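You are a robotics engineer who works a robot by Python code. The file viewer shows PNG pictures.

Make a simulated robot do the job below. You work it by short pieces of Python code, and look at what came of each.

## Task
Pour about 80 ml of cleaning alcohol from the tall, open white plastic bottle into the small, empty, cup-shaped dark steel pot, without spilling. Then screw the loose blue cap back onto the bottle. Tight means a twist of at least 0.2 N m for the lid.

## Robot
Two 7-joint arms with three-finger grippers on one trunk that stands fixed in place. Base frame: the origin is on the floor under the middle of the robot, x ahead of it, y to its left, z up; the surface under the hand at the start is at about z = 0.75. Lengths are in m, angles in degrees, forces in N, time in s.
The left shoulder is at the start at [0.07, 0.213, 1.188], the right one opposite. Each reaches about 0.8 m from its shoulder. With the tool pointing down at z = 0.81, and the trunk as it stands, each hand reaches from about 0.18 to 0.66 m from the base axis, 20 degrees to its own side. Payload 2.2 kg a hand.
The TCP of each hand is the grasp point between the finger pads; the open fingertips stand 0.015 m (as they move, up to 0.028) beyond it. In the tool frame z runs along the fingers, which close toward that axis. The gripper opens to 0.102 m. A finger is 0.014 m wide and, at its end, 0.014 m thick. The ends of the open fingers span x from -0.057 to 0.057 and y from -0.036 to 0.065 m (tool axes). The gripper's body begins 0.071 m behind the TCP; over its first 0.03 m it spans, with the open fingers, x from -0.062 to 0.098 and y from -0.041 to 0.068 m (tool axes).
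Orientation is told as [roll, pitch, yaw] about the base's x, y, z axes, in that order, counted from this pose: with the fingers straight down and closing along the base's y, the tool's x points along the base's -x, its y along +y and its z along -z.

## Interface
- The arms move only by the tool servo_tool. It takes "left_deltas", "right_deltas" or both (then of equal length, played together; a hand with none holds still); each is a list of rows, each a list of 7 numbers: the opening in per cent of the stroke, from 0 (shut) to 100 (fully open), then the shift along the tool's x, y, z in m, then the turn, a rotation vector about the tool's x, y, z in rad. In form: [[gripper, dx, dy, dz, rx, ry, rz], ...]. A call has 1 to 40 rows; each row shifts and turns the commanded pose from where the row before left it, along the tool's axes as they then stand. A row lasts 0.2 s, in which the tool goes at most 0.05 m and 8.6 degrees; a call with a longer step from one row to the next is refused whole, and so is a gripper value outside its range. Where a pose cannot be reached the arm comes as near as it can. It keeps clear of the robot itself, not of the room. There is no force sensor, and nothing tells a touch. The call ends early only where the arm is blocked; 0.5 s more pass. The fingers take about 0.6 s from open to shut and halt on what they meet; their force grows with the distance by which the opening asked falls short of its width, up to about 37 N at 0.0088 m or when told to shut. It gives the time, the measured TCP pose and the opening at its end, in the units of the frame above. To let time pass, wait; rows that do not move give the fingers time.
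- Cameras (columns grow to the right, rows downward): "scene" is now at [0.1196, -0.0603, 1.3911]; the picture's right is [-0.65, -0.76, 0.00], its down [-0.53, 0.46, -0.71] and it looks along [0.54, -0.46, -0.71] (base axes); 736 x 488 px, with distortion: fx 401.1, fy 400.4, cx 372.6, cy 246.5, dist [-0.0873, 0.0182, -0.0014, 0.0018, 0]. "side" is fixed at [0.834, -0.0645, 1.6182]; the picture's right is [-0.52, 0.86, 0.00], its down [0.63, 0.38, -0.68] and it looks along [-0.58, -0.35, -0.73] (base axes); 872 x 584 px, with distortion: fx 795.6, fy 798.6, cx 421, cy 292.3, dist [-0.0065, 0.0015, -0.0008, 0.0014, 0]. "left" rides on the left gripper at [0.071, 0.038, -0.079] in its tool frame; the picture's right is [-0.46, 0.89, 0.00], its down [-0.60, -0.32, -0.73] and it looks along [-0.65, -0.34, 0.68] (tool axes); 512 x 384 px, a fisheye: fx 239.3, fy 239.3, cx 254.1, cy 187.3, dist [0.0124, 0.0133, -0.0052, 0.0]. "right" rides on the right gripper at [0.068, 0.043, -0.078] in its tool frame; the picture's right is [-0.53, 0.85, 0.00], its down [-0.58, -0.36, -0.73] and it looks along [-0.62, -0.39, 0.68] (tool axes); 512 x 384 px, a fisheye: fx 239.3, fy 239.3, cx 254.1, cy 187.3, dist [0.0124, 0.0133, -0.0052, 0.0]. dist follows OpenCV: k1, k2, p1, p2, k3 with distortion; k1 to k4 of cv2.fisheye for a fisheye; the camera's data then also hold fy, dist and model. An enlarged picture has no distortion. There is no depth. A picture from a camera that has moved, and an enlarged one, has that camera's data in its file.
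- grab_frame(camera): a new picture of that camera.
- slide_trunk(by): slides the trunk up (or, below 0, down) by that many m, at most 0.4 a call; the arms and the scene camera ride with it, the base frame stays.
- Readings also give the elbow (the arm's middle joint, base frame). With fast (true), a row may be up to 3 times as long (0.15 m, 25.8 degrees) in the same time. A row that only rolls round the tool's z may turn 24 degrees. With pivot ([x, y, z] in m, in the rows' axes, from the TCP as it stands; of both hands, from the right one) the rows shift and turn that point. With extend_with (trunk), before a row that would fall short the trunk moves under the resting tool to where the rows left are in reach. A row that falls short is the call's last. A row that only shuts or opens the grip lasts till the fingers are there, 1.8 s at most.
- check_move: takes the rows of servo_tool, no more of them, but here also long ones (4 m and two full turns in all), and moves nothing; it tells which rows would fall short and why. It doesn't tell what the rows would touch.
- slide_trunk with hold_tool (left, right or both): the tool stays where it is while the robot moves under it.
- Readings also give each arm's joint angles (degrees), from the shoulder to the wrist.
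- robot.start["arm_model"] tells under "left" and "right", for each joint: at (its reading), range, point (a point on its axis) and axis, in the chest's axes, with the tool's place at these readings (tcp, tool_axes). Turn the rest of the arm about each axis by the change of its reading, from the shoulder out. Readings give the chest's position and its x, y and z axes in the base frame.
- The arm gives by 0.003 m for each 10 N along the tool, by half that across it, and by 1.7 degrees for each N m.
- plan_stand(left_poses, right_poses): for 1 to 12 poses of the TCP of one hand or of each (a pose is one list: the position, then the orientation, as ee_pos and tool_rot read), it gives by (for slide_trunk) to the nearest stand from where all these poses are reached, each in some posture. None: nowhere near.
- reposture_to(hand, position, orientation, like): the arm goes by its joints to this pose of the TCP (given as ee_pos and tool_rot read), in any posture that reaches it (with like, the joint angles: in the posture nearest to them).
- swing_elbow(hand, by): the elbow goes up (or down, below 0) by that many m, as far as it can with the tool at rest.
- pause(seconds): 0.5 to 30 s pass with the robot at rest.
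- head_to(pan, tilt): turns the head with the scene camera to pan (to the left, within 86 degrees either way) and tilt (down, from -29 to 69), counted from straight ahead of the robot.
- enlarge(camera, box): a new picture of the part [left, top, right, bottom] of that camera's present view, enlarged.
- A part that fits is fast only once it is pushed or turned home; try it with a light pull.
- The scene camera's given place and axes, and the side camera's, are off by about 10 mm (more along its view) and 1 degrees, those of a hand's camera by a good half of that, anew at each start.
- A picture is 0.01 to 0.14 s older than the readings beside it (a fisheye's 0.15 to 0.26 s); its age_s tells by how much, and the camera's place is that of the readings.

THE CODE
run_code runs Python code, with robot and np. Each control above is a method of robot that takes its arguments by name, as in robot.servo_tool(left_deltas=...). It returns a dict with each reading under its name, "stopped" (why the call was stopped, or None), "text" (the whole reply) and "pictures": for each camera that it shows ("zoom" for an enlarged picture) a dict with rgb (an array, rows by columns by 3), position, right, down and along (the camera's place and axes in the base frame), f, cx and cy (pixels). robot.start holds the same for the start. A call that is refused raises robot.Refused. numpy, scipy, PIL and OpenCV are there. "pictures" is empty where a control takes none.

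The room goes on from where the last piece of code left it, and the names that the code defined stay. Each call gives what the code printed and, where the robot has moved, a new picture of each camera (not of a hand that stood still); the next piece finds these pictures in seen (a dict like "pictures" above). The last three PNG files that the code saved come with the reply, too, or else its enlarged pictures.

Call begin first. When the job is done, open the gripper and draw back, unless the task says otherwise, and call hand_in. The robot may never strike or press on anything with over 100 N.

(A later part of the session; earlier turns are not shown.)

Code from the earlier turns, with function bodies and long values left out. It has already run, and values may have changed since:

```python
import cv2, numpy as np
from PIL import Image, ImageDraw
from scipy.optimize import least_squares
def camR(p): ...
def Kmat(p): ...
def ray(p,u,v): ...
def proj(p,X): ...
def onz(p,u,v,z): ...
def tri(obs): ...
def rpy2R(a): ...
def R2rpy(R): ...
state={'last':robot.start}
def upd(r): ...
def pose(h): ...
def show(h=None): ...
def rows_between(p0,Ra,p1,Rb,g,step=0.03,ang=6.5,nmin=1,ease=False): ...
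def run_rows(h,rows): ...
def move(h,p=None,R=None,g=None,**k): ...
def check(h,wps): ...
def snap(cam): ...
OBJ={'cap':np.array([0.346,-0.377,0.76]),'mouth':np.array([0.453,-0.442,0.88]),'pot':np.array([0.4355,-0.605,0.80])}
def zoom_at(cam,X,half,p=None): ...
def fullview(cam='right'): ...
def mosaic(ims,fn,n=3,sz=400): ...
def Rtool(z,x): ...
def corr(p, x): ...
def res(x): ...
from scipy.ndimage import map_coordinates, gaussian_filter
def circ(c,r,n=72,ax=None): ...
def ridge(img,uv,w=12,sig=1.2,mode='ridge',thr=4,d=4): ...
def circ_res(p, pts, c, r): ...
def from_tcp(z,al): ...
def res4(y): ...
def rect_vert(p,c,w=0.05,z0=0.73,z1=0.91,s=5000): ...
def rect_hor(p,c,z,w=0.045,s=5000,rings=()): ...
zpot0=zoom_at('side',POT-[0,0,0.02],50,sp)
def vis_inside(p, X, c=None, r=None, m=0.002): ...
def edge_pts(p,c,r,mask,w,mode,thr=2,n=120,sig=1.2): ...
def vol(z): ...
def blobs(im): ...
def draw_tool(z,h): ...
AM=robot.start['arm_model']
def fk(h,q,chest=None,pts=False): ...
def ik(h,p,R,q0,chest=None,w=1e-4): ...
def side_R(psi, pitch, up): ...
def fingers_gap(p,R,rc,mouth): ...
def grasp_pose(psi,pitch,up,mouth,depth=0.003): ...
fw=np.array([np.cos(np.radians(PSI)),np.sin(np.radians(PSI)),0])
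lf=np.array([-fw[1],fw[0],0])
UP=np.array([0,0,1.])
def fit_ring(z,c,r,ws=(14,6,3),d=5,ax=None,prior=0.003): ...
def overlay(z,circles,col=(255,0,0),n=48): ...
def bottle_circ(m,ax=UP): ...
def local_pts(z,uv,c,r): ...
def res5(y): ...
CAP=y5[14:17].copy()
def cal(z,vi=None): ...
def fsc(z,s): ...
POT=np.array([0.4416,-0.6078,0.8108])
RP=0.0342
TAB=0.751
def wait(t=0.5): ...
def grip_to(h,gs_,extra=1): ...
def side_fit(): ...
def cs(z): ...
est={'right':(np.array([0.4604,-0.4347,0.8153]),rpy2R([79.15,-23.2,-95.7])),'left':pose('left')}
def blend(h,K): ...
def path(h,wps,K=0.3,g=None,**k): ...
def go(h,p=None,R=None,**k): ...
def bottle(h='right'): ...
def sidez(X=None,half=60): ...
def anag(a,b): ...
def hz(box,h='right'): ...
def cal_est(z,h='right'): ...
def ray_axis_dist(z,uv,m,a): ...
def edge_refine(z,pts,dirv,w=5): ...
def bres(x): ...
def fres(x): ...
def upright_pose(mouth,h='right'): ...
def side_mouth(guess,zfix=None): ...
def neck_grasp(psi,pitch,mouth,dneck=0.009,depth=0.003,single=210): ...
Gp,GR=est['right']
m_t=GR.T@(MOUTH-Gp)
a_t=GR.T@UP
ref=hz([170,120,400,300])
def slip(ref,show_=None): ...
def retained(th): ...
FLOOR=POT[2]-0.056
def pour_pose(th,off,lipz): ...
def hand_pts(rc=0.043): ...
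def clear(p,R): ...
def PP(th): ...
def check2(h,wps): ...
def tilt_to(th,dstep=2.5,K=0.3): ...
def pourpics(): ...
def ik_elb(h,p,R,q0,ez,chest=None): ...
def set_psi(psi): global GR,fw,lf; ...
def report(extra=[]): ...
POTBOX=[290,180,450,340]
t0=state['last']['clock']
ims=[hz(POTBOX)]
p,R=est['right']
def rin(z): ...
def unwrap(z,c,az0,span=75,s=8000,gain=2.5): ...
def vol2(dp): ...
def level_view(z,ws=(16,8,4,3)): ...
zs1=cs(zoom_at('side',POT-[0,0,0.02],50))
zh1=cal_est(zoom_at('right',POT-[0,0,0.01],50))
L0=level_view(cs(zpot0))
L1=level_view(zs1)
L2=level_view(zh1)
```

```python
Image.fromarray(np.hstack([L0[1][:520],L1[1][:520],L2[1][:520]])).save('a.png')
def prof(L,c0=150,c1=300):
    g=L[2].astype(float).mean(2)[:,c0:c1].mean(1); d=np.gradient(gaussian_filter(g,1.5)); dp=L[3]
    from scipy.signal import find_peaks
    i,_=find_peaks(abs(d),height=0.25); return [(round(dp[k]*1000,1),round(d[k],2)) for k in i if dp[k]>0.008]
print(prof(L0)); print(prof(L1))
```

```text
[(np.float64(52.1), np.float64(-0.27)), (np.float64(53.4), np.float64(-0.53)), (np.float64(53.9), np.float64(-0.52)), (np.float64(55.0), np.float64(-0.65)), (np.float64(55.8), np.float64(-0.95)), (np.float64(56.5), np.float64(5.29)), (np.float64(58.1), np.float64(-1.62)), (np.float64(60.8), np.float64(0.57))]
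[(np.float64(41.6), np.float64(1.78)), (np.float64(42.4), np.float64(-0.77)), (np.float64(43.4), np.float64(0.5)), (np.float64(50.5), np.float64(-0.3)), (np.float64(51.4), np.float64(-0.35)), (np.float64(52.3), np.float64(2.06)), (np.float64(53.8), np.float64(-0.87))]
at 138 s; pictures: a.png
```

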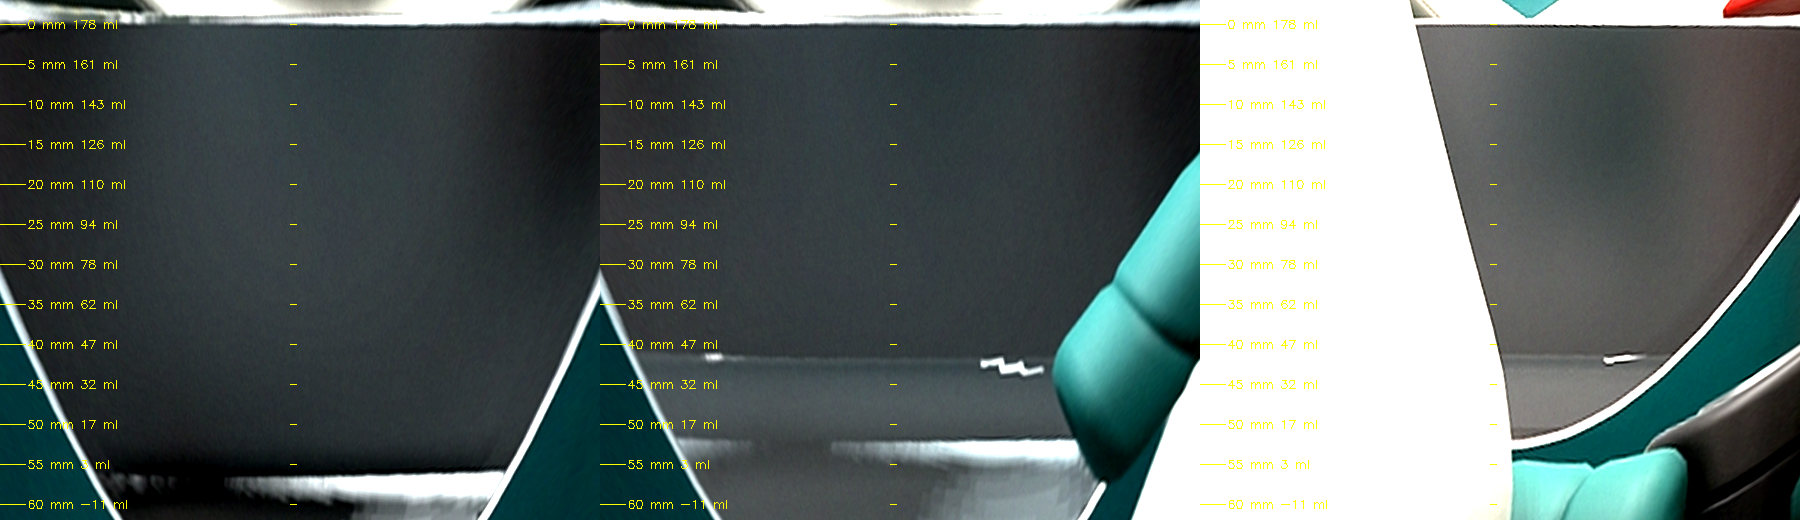

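```python
CS=L1[0].copy(); dCS=CS-zs1['position']; AZ=np.degrees(np.arctan2(dCS[1],dCS[0]))
SBOX=[165,325,265,425]
def side_level(c0=20,c1=90):
    z=cs(dict(robot.enlarge(camera='side',box=SBOX)['pictures']['zoom'])); im,raw,dp=unwrap(z,CS,AZ)
    g=raw.astype(float).mean(2)[:,c0:c1].mean(1); d=np.gradient(gaussian_filter(g,1.5)); m=(dp>0.018)&(dp<0.040); k=np.argmax(d*m)
    return dp[k],d[k],im[:520],z
go('right',*PP(30),step=0.008,K=0.2)
tilt_to(72,dstep=2.5,K=0.2); wait(1); show('right')
tilt_to(84,dstep=1.5,K=0); tilt_to(91.5,dstep=0.75,K=0); t0=state['last']['clock']
wait(3); l1=side_level(); h1=hz(POTBOX); wait(2); p,R=pose('right'); print('tilt read',np.degrees(np.arccos((R@a_t)[2])).round(2),state['last']['clock']-t0,l1[:2])
tilt_to(78,dstep=2,K=0); wait(3); show('right'); l2=side_level(); print(l2[:2],vol2(l2[0]))
Image.fromarray(np.hstack([l1[2],l2[2]])).save('a.png'); Image.fromarray(l2[3]['rgb']).save('b.png'); mosaic([h1['rgb'],hz(POTBOX)['rgb']],'c.png',n=2,sz=512)
```

```text
right [0.4675, -0.5539, 0.8482] [84.4, 55.5, -112.0] open 0.0689 q [51.4, 75.0, -116.5, 84.0, 119.5, 65.9, 129.9] elb [0.1437, -0.4963, 1.114]
t 144.7 chest [0.0003, -0.0001, 1.1881]
tilt read 91.32 7.0 (np.float64(0.03512500000001273), np.float64(1.3190095464102392))
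right [0.4674, -0.5539, 0.8472] [85.5, 61.6, -111.4] open 0.0689 q [48.5, 74.5, -113.8, 82.6, 118.4, 66.7, 136.7] elb [0.1397, -0.4956, 1.1089]
t 161.5 chest [0.0003, -0.0001, 1.1881]
(np.float64(0.03350000000001219), np.float64(1.7052253205111825)) 66.73380681782852
at 162 s; pictures: scene, right, side, a.png, b.png, c.png
```

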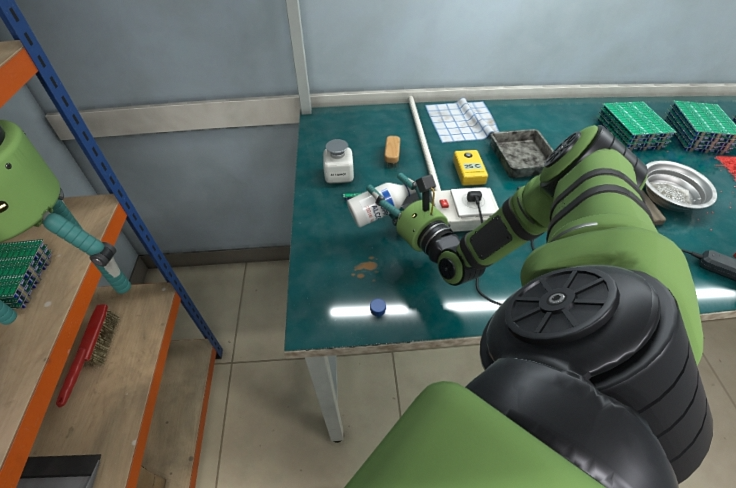

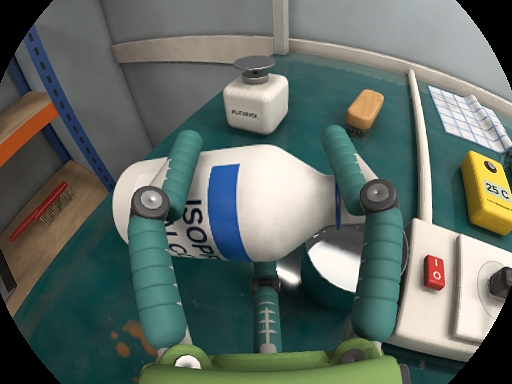

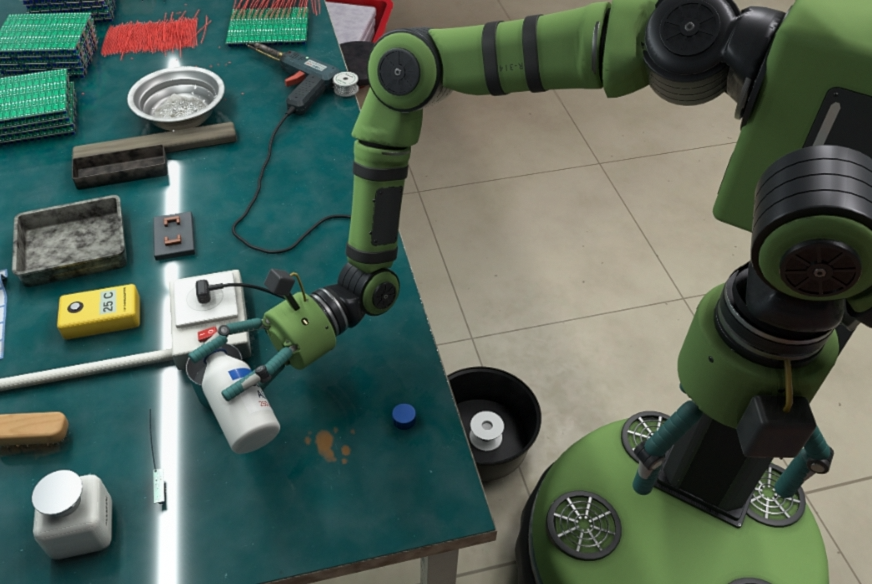

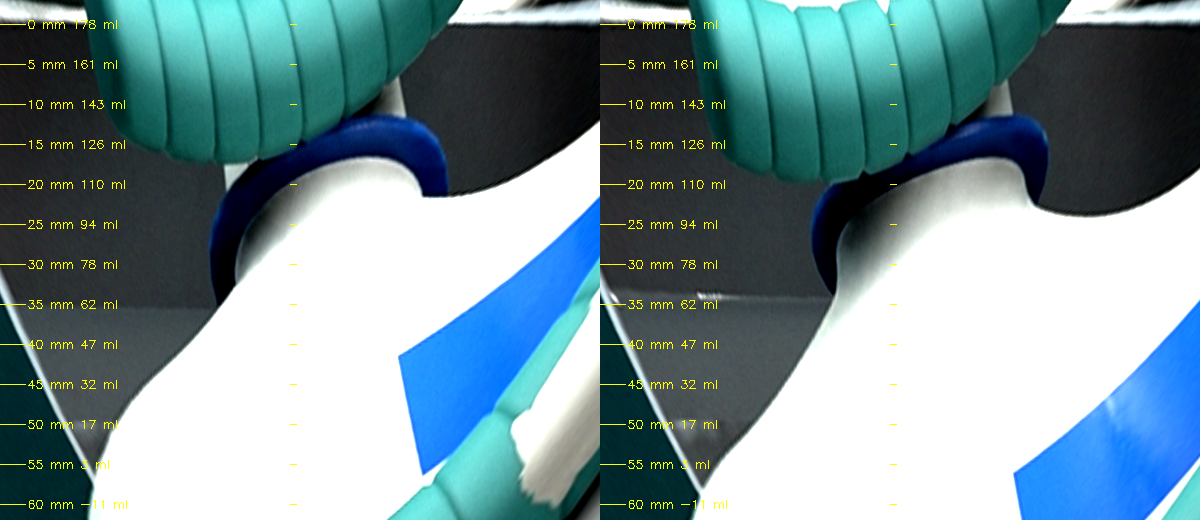

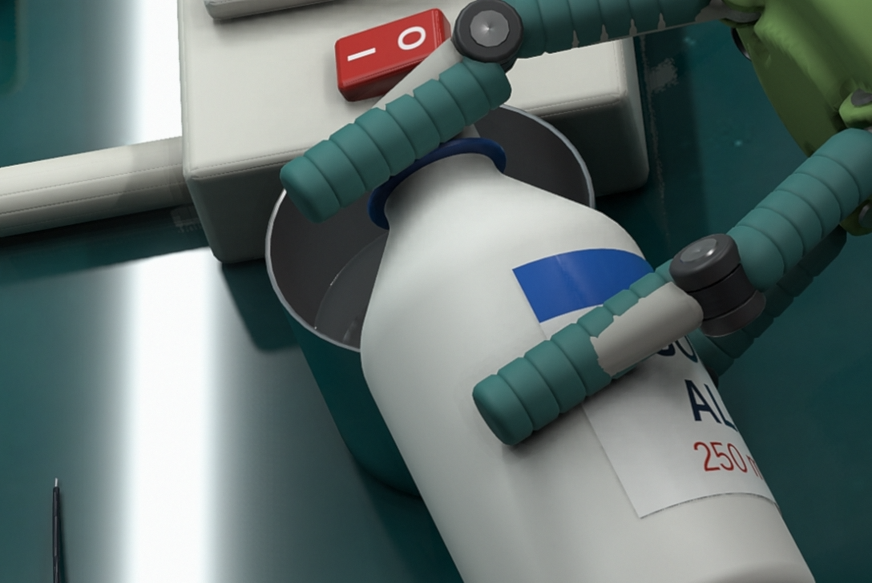

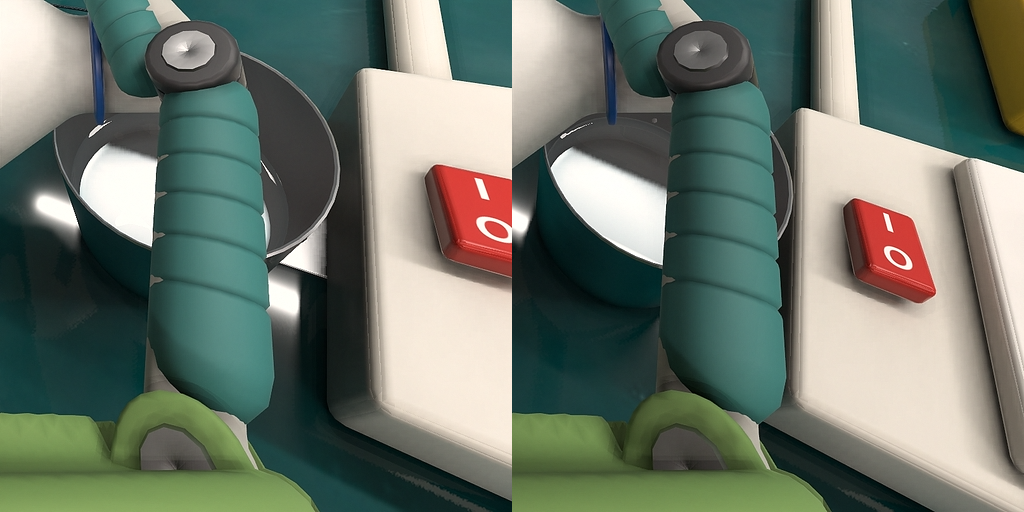

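```python
tilt_to(86,dstep=1.5,K=0); tilt_to(93.7,dstep=0.75,K=0); t0=state['last']['clock']
wait(3); l1=side_level(120,190); p,R=pose('right'); print('tilt read',np.degrees(np.arccos((R@a_t)[2])).round(2),l1[:2])
if l1[0]>0.0305: wait(2.5 if l1[0]>0.031 else 1.0)
print(state['last']['clock']-t0)
tilt_to(78,dstep=2,K=0); wait(3); show('right'); l2=side_level(130,190); print(l2[:2],vol2(l2[0]-0.0005))
Image.fromarray(np.hstack([l1[2],l2[2]])).save('a.png')
```

```text
tilt read 93.57 (np.float64(0.038500000000013856), np.float64(2.3238173993473694))
7.0
right [0.4659, -0.5549, 0.8481] [85.4, 61.6, -111.4] open 0.0689 q [49.6, 74.3, -115.2, 82.7, 118.9, 67.0, 136.8] elb [0.1455, -0.4965, 1.1087]
t 178.6 chest [0.0003, -0.0001, 1.1886]
(np.float64(0.029125000000010726), np.float64(2.3754811790249803)) 82.03016728705616
at 179 s; pictures: scene, side, a.png
```

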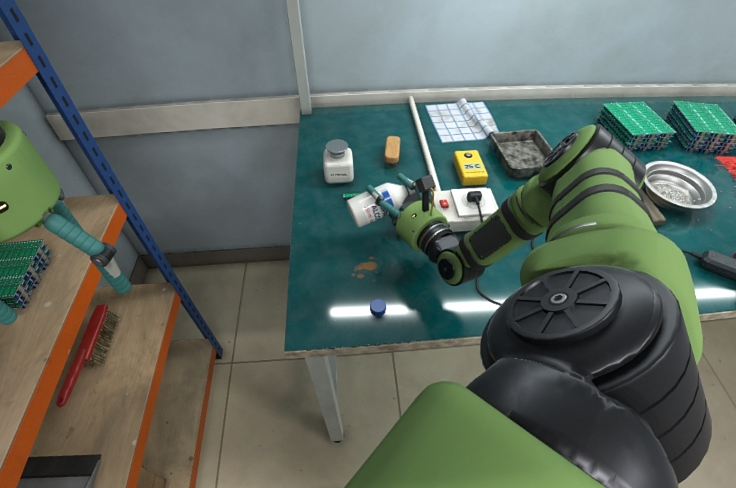

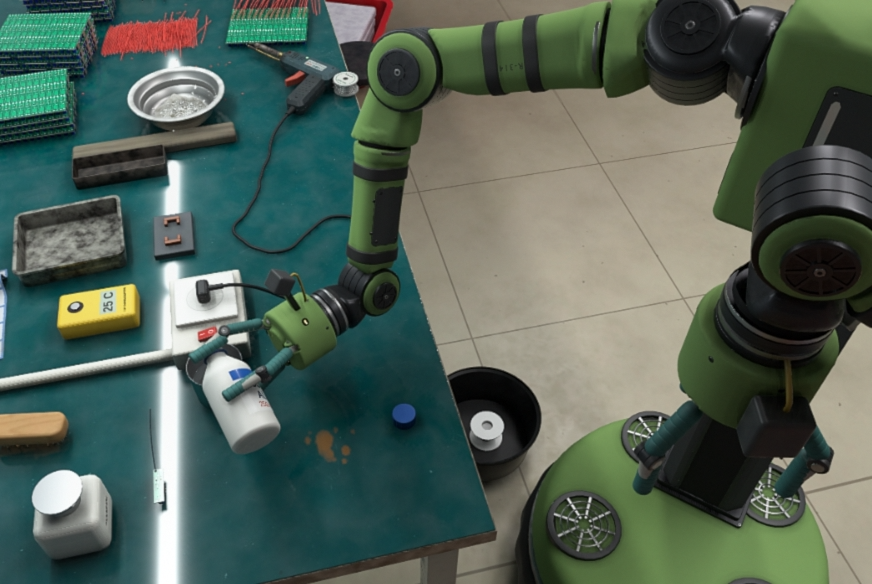

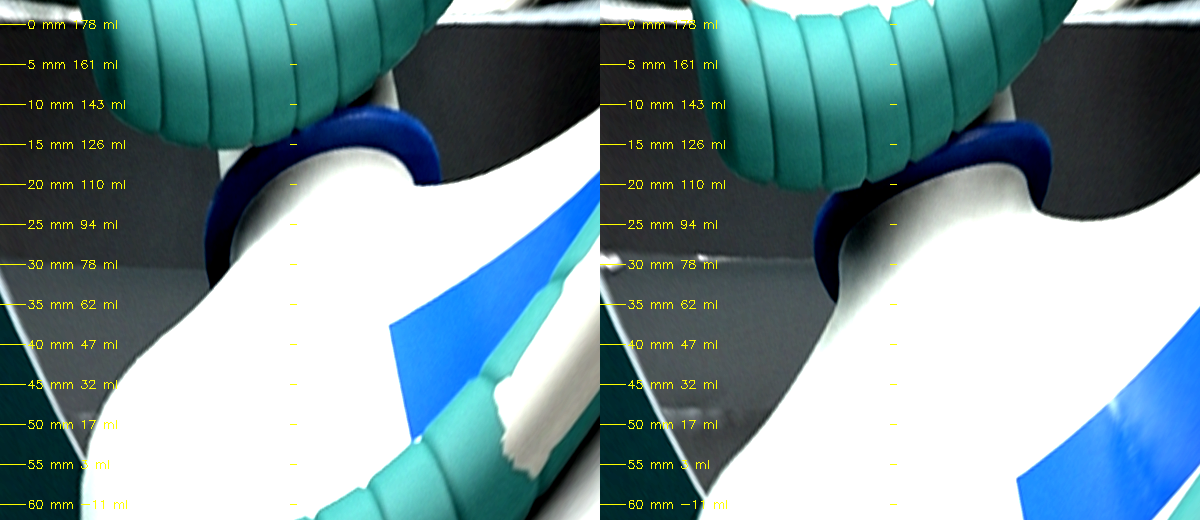

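```python
tilt_to(55,dstep=2.5,K=0); wait(3); tilt_to(0,dstep=2.75,K=0.2)
wps=[]; p_start=PP(0)[0]
for s_ in np.linspace(0,1,9)[1:]:
    set_psi(-27+17*s_); wps.append((p_start*(1-s_)+(Gp+UP*0.036)*s_,GR.copy()))
path('right',wps,step=0.04,ang=8,K=0.3); wait(1); show('right'); print(slip(ref))
l3=side_level(200,400); print(l3[:2],vol2(l3[0]-0.0005))
zc2=zoom_at('scene',POT-[0,0,0.02],30); 
o,d=ray(zc2,368,170); 
Image.fromarray(l3[2]).save('a.png'); Image.fromarray(zc2['rgb']).save('b.png')
z=cs(dict(robot.enlarge(camera='side',box=[130,300,400,480])['pictures']['zoom'])); Image.fromarray(z['rgb']).save('c.png')
```

```text
right [0.4615, -0.4382, 0.8733] [79.7, -16.4, -97.1] open 0.0689 q [61.1, 80.6, -120.3, 109.8, 125.1, 62.3, 36.2] elb [0.1279, -0.5074, 1.1383]
t 191.8 chest [0.0004, 0.0001, 1.1861]
(0, 0, 0.99)
(np.float64(0.02937500000001081), np.float64(2.695799633087894)) 81.23834777301482
at 192 s; pictures: scene, right, side, a.png, b.png, c.png
```

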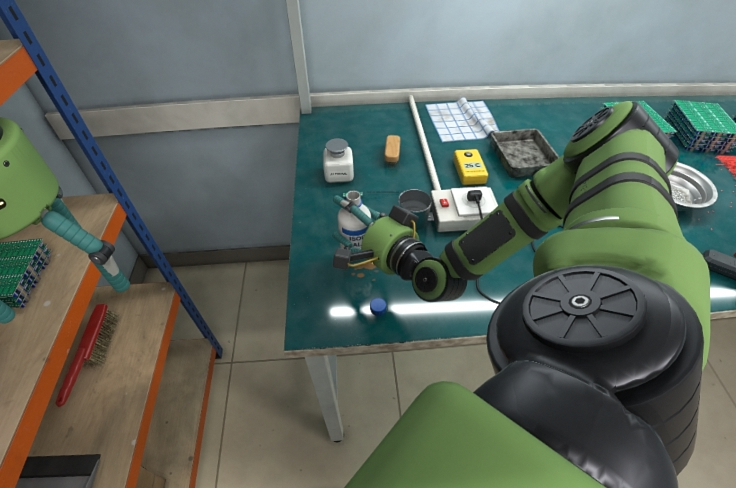

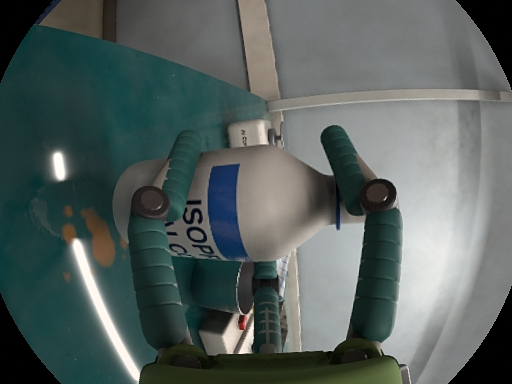

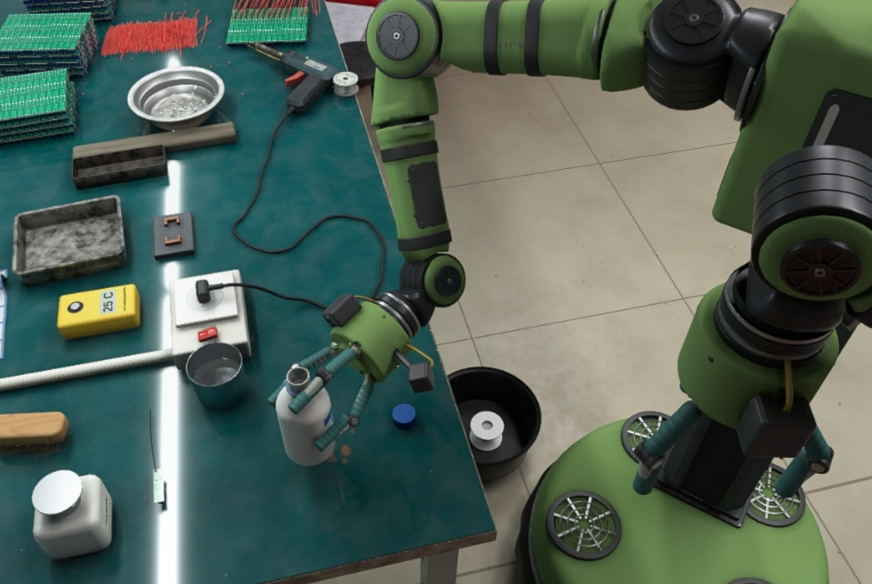

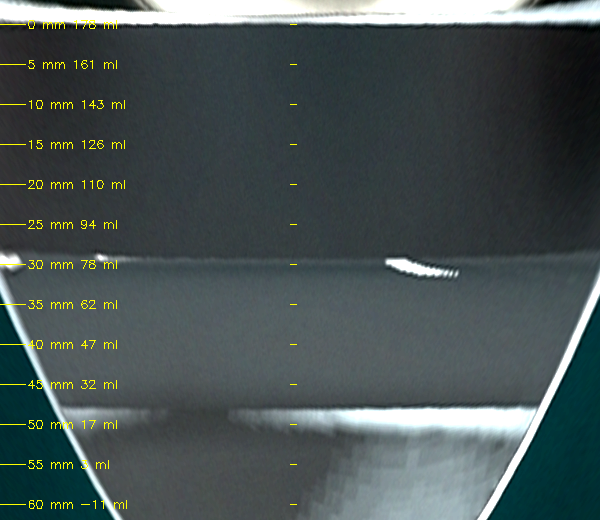

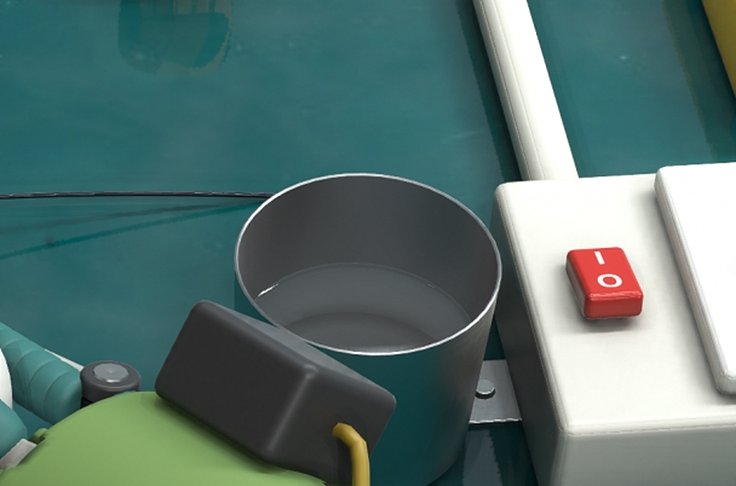

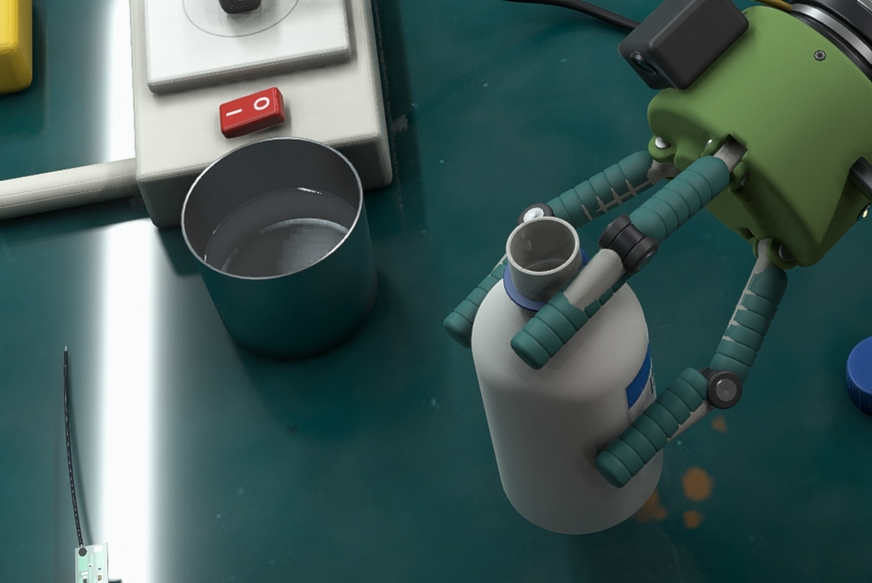

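```python
def left_grasp(psi,pitch,up,mouth,depth=0.003):
    R=side_R(psi,pitch,up); f=np.array([np.cos(np.radians(psi)),np.sin(np.radians(psi)),0]); l=np.array([-f[1],f[0],0])
    P=lambda y:np.array([mouth[0],mouth[1],mouth[2]-y[0]])+l*y[1]-f*depth
    s=least_squares(lambda y:fingers_gap(P(y),R,y[2],mouth)[:,0]*1000,[0.074,-0.009,0.047],x_scale=0.001)
    return P(s.x),R,s.x,fingers_gap(P(s.x),R,s.x[2],mouth)
rng=np.random.default_rng(0)
def best_ik(h,p,R,chest,n=12):
    rg=np.array(AM[h]['range']); out=[]
    for i in range(n):
        q0=rg[:,0]+(rg[:,1]-rg[:,0])*rng.uniform(0.15,0.85,7); q,e=ik(h,p,R,q0,chest,w=2e-5)
        if e<2e-3: out.append((np.minimum(q-rg[:,0],rg[:,1]-q).min(),q))
    return sorted(out,key=lambda a:-a[0])
for spot in ([0.445,-0.415],[0.44,-0.35]):
    mo=np.r_[spot,0.8888]; psi=np.degrees(np.arctan2(spot[1]-0.213,spot[0]-0.07))
    p,R,s,g=left_grasp(psi,8,66,mo); print(spot,psi,p,s,g.ravel())
    for dz in (0,-0.08,-0.14,-0.2):
        ch=np.array([0,0,1.187+dz]); wr=p-R[:,2]*0.2135
        L=best_ik('left',p,R,ch,6); Rr=best_ik('right',mo+[0,0,0.016],rpy2R([0,0,0]),ch,6)
        print('  ',dz,np.linalg.norm(wr-ch-[0.07,0.2133,0]).round(3),(L[0][1].round(),fk('left',L[0][1],ch,True)[2][3]) if L else None,Rr[0][1].round() if Rr else None)
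    print(robot.plan_stand(left_poses=[list(map(float,np.r_[p,R2rpy(R)]))],right_poses=[list(map(float,np.r_[mo+[0,0,0.016],0,0,0]))])['text'])
```

```text
[0.445, -0.415] -59.15714880209192 [ 0.4353 -0.4173  0.8143] [ 0.0745 -0.0095  0.0468] [-0.      0.0003  0.8565 -0.      0.0082  0.7757  0.      0.0038  0.8089]
   0 0.621 None [ 46.  69. -47.  96.  76. -92.  21.]
   -0.08 0.58 None [  68.  -12.   61.   97.  -70. -115.  -75.]
   -0.14 0.556 None [-33. 118.  26.  96. 113. -78.  18.]
   -0.2 0.537 None [ 116.   70.  -99.   92.   99. -105.   22.]
by: None
[0.44, -0.35] -56.68733849036072 [ 0.4304 -0.3527  0.8143] [ 0.0745 -0.0095  0.0468] [-0.      0.0003  0.8565  0.      0.0082  0.7757  0.      0.0038  0.8089]
   0 0.574 None [ 79.  70. -89. 105.  84. -82.  35.]
   -0.08 0.53 (array([ 43., -18., -91.,  61., -45., -26., -21.]), array([0.2604, 0.0917, 0.9051])) [ 82.  70. -78. 106.  89. -95.  36.]
   -0.14 0.502 (array([ 51., -16., -91.,  72., -26., -33., -33.]), array([0.289 , 0.1015, 0.8701])) [-30. 128.  21. 105. 120. -70.  26.]
   -0.2 0.481 (array([ 43., -18., -74.,  80., -11., -36., -66.]), array([0.2653, 0.0939, 0.7885])) [-33. 122.  39. 100. 116. -87.  29.]
by: -0.3
at 192 s; pictures: scene, side
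```

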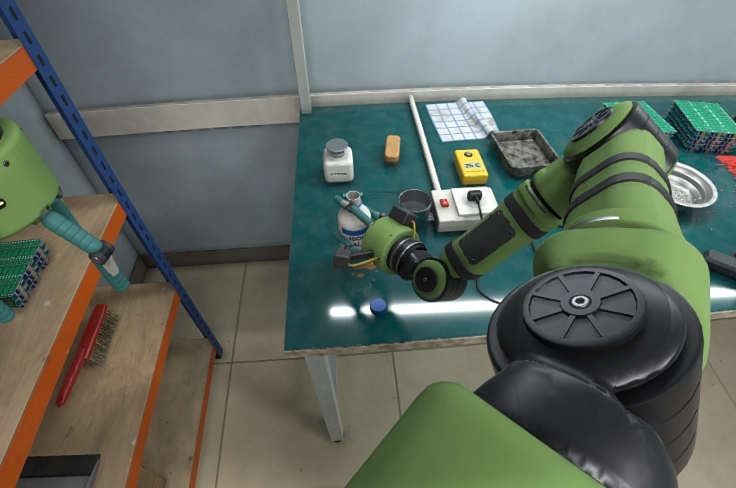

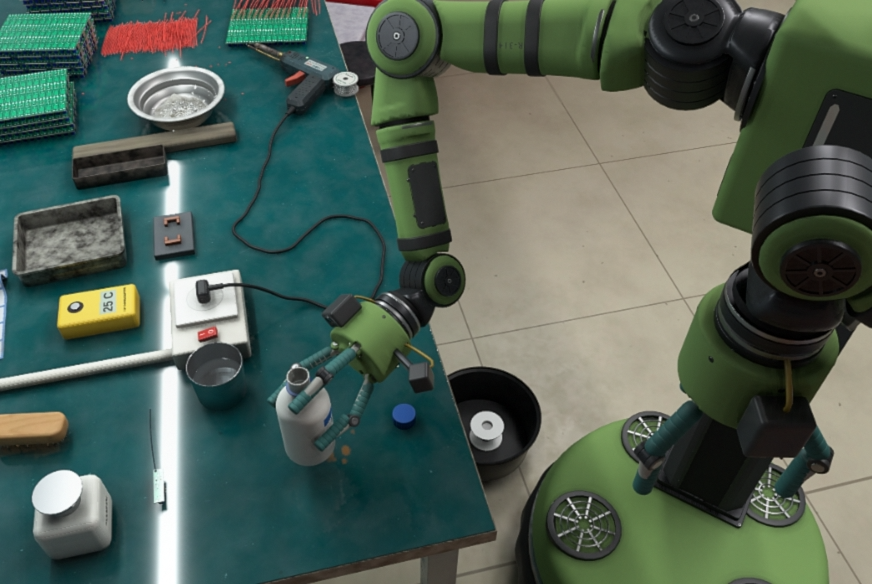

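```python
sp=cs(snap('side')); 
print('corner',onz(sp,495,533,TAB),'edges',onz(sp,370,150,TAB),onz(sp,200,584,TAB))
for spot in ([0.44,-0.33],[0.42,-0.32],[0.425,-0.30]):
    mo=np.r_[spot,0.8888]
    for psi in (-55,-65,-75):
        p,R,s,g=left_grasp(psi,8,66,mo)
        t=robot.plan_stand(left_poses=[list(map(float,np.r_[p,R2rpy(R)]))],right_poses=[list(map(float,np.r_[mo+[0,0,0.016],0,0,0]))])['text']
        ch=np.array([0,0,1.187-0.13]); q,e=ik('left',p,R,[65,-5,-100,70,-30,-30,-30],ch)
        print(spot,psi,t,q.round(),round(e,4),fk('left',q,ch,True)[2][3])
```

```text
corner [ 0.4303 -0.2097  0.751 ] edges [-0.0853 -0.725   0.751 ] [ 0.6522 -0.4595  0.751 ]
[0.44, -0.33] -55 by: -0.2 [ 55. -13. -97.  76. -28. -38. -25.] 0.0 [0.3024 0.1164 0.8885]
[0.44, -0.33] -65 by: -0.2 [ 57. -10. -96.  76. -29. -24. -23.] 0.0 [0.3139 0.1341 0.8958]
[0.44, -0.33] -75 by: -0.3 [ 57.  -8. -93.  72. -29.  -8. -25.] 0.0 [0.3172 0.1434 0.8965]
[0.42, -0.32] -55 by: -0.2 [ 54. -11. -98.  82. -28. -42. -26.] 0.0 [0.3022 0.1271 0.8826]
[0.42, -0.32] -65 by: -0.2 [ 57.  -7. -98.  82. -28. -29. -24.] 0.0 [0.3154 0.1459 0.8927]
[0.42, -0.32] -75 by: -0.2 [ 58.  -5. -96.  79. -29. -13. -24.] 0.0 [0.3206 0.1575 0.8962]
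[0.425, -0.3] -55 by: -0.2 [ 55.  -7. -98.  87. -28. -43. -26.] 0.0 [0.3083 0.1471 0.8821]
[0.425, -0.3] -65 by: -0.2 [ 58.  -4. -98.  86. -28. -29. -24.] 0.0 [0.3202 0.1658 0.8929]
[0.425, -0.3] -75 by: -0.2 [ 58.  -1. -95.  83. -29. -12. -24.] 0.0 [0.3242 0.1773 0.8962]
at 192 s; pictures: scene, side
```

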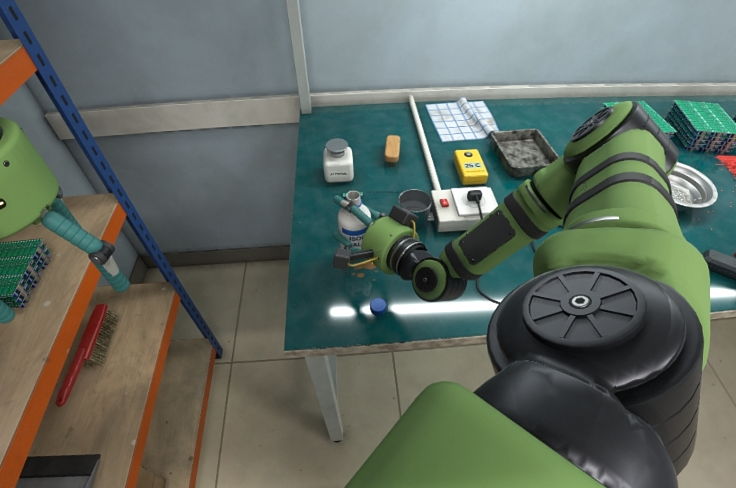

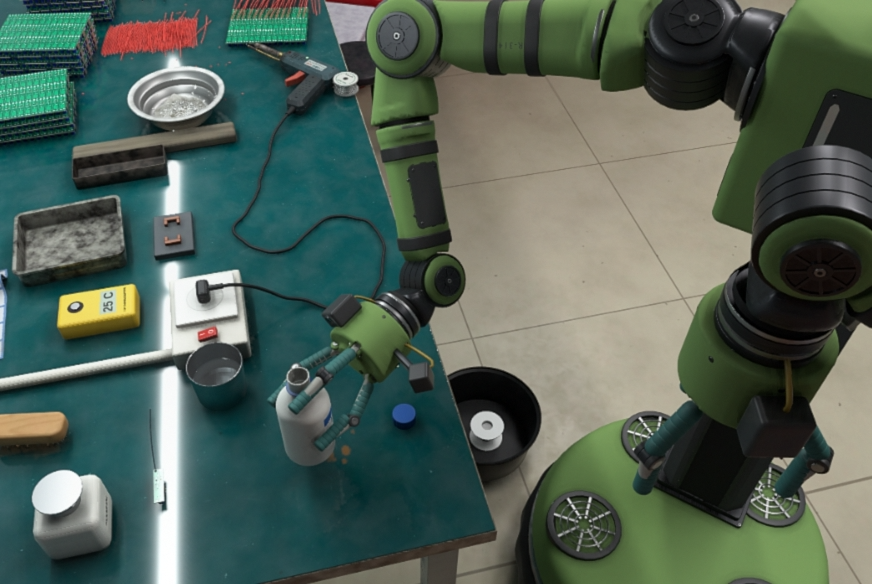

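```python
SPOT=np.array([0.432,-0.315,0.8888])
tp=SPOT-GR@m_t
check2('right',[(tp+UP*0.036,GR),(tp,GR),(tp+UP*0.12,GR)])
go('right',tp+UP*0.036,GR,step=0.015,ease=True); go('right',tp+UP*0.006,GR,step=0.008,ease=True); wait(); show('right'); print(est['right'][0]-tp,slip(ref))
z=sidez(bottle()[0]-UP*0.06,80); Image.fromarray(overlay(z,bottle_circ(*bottle()))).save('a.png')
```

```text
every row is in reach
right [0.4307, -0.3072, 0.8424] [79.7, -16.4, -97.1] open 0.0687 q [53.3, 62.1, -122.3, 118.3, 131.8, 87.4, 23.1] elb [0.1902, -0.4704, 1.0763]
t 197.5 chest [0.0004, 0.0001, 1.1866]
[0.0004 0.0002 0.006 ] (0, 0, 0.97)
at 198 s; pictures: scene, right, side, a.png
```

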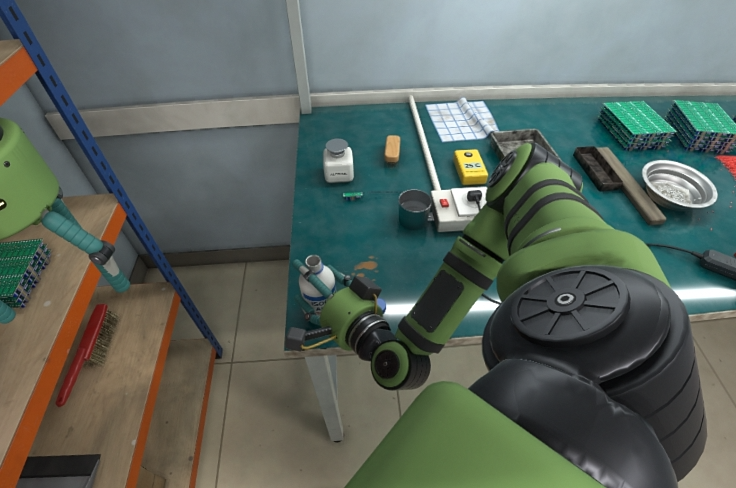

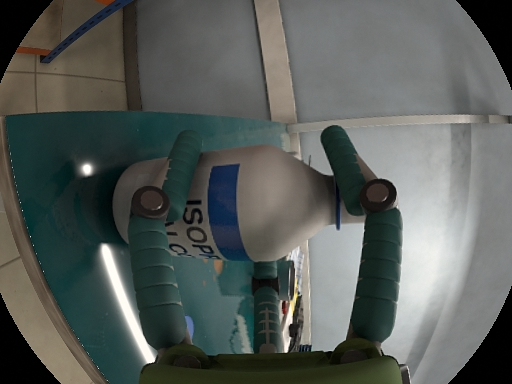

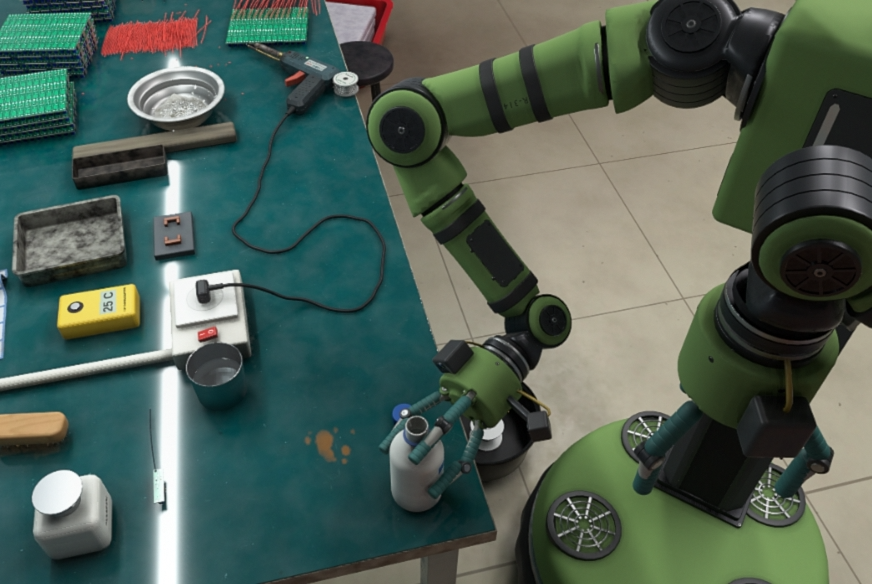

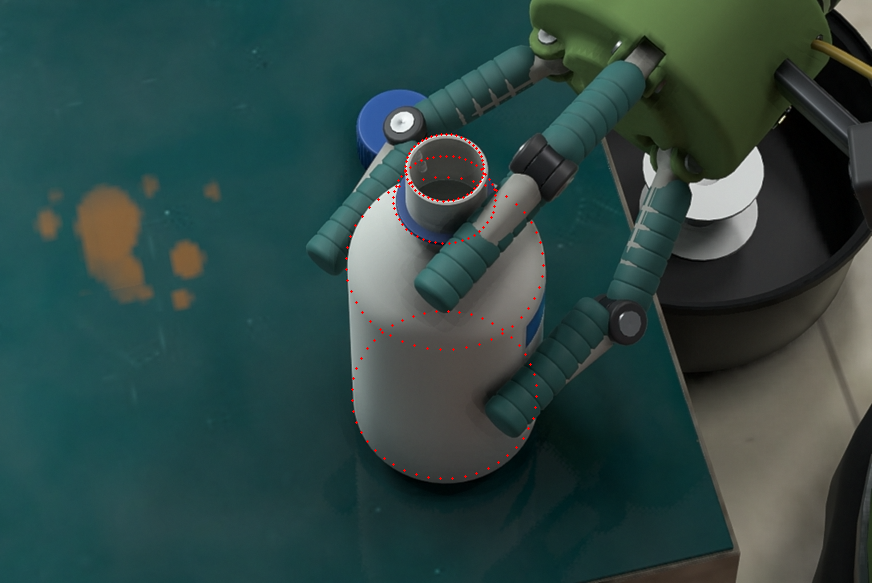

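```python
go('right',tp-UP*0.0005,GR,step=0.0012,K=0); wait(); za=sidez(SPOT-UP*0.05,70)
grip_to('right',[66,70,74,78,84,92,100]); wait(1)
zb_=sidez(SPOT-UP*0.05,70); Image.fromarray(anag(za,zb_)).save('a.png')
X,z,n,m=side_mouth(SPOT); print(X,n,m)
p,R=est['right']; go('right',p+UP*0.05-fw*0.01,step=0.008,K=0.2); go('right',p+UP*0.14-fw*0.03,step=0.02,K=0.3); wait(); show('right')
X2,z,n,m=side_mouth(SPOT); print(X2,n,m); MOUTH=X2.copy(); OBJ['mouth']=MOUTH
```

```text
[ 0.4337 -0.3136  0.8888] 72 0.2482306789148443
  off by [ 0.0043  0.0014 -0.0165] 0.03
right [0.4052, -0.302, 0.96] [79.7, -16.3, -97.1] open 0.0995 q [60.4, 78.1, -118.6, 143.8, 134.9, 85.9, 7.6] elb [0.1367, -0.5016, 1.1343]
t 207.5 chest [-0.0006, -0.0, 1.188]
[ 0.4337 -0.3136  0.8888] 72 0.24697947049563604
at 207 s; pictures: scene, right, side, a.png
```

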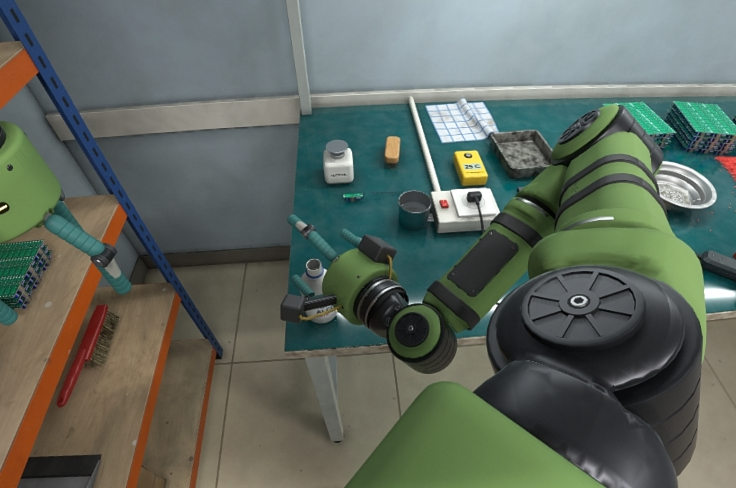

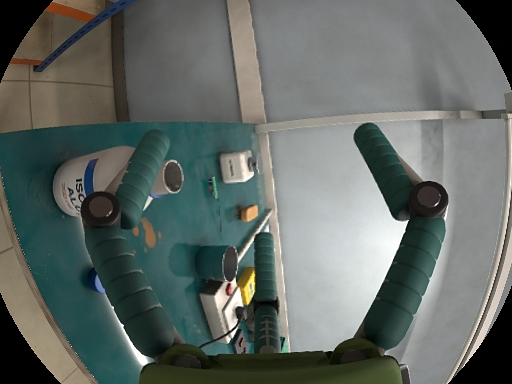

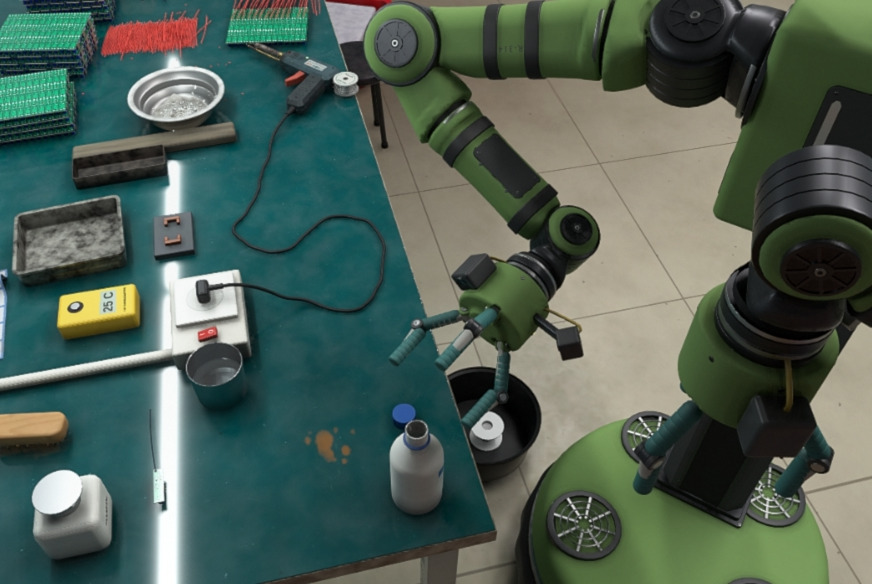

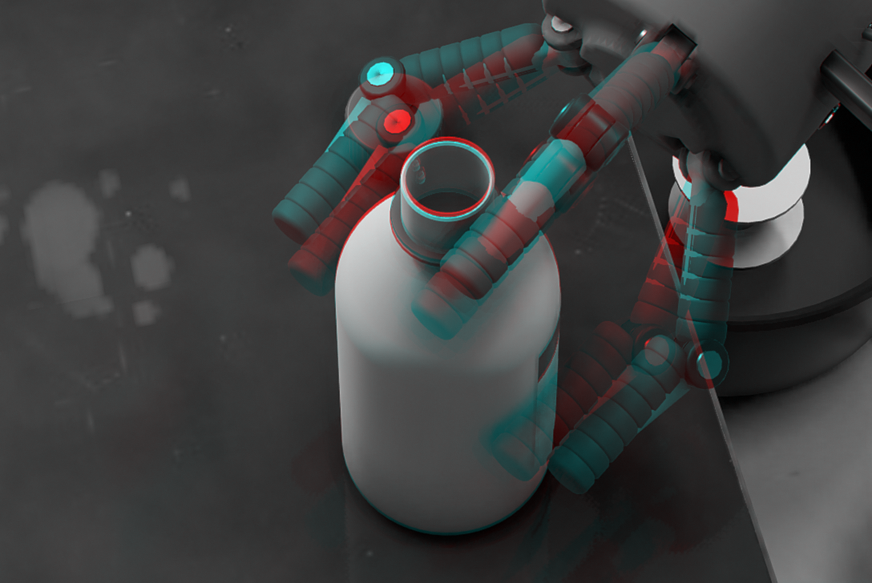

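```python
p,R=est['right']
wps=[(p+[0.03,-0.03,0.02],R),(np.array([0.42,-0.43,1.0]),R),(np.array([0.38,-0.42,0.97]),rpy2R([0,0,0]))]
check2('right',wps)
go('right',*wps[0],step=0.015); go('right',*wps[1],step=0.02); go('right',*wps[2],step=0.02,ang=5); wait(); show('right')
```

```text
every row is in reach
right [0.3811, -0.4201, 0.9695] [0.1, 0.0, 0.1] open 0.0995 q [-20.4, 133.5, -12.4, 111.7, 125.4, -46.3, 10.4] elb [0.1642, -0.4361, 1.3625]
t 216.1 chest [0.0008, 0.0007, 1.1812]
at 216 s; pictures: scene, right, side
```

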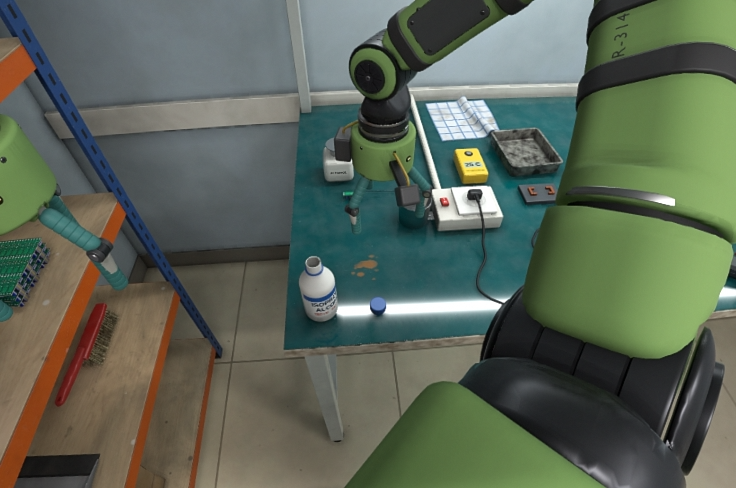

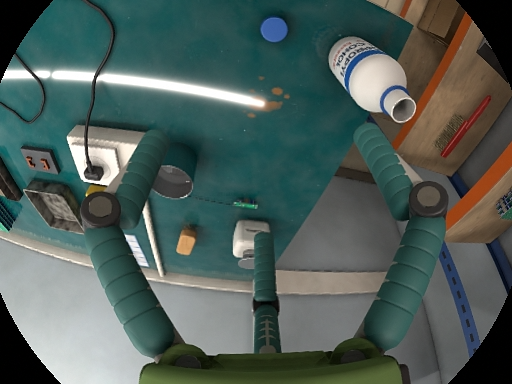

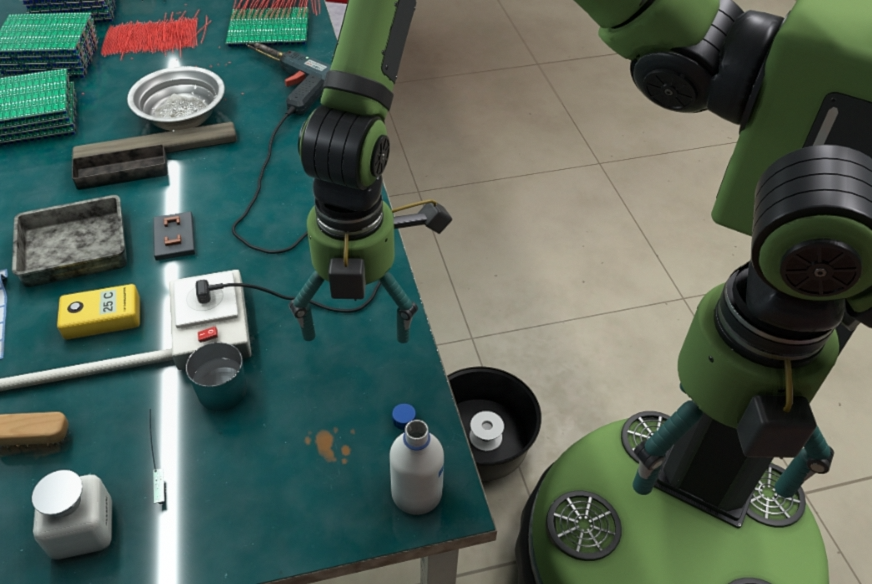

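```python
YC=100
go('right',[0.3545,-0.3805,0.96],rpy2R([0,0,YC]),g=50,step=0.02,ang=7); go('right',[0.3545,-0.3805,0.845],step=0.02,ease=True); wait(1); show('right')
zc1=zoom_at('right',CAP-UP*0.005,50); q1=cal_est(zc1); est1=est['right']
zs_c=cs(zoom_at('side',CAP,45))
Image.fromarray(overlay(q1,[(CAP,0.014),([CAP[0],CAP[1],TAB],0.014)])).save('a.png'); Image.fromarray(overlay(zs_c,[(CAP,0.014),([CAP[0],CAP[1],TAB],0.014)])).save('b.png')
```

```text
right [0.3523, -0.3817, 0.8449] [0.1, 0.0, 100.0] open 0.0493 q [-44.7, 118.9, 3.2, 117.3, 89.8, -41.4, -59.8] elb [0.1952, -0.4758, 1.268]
t 223.1 chest [0.0007, 0.0007, 1.1813]
at 223 s; pictures: scene, right, side, a.png, b.png
```

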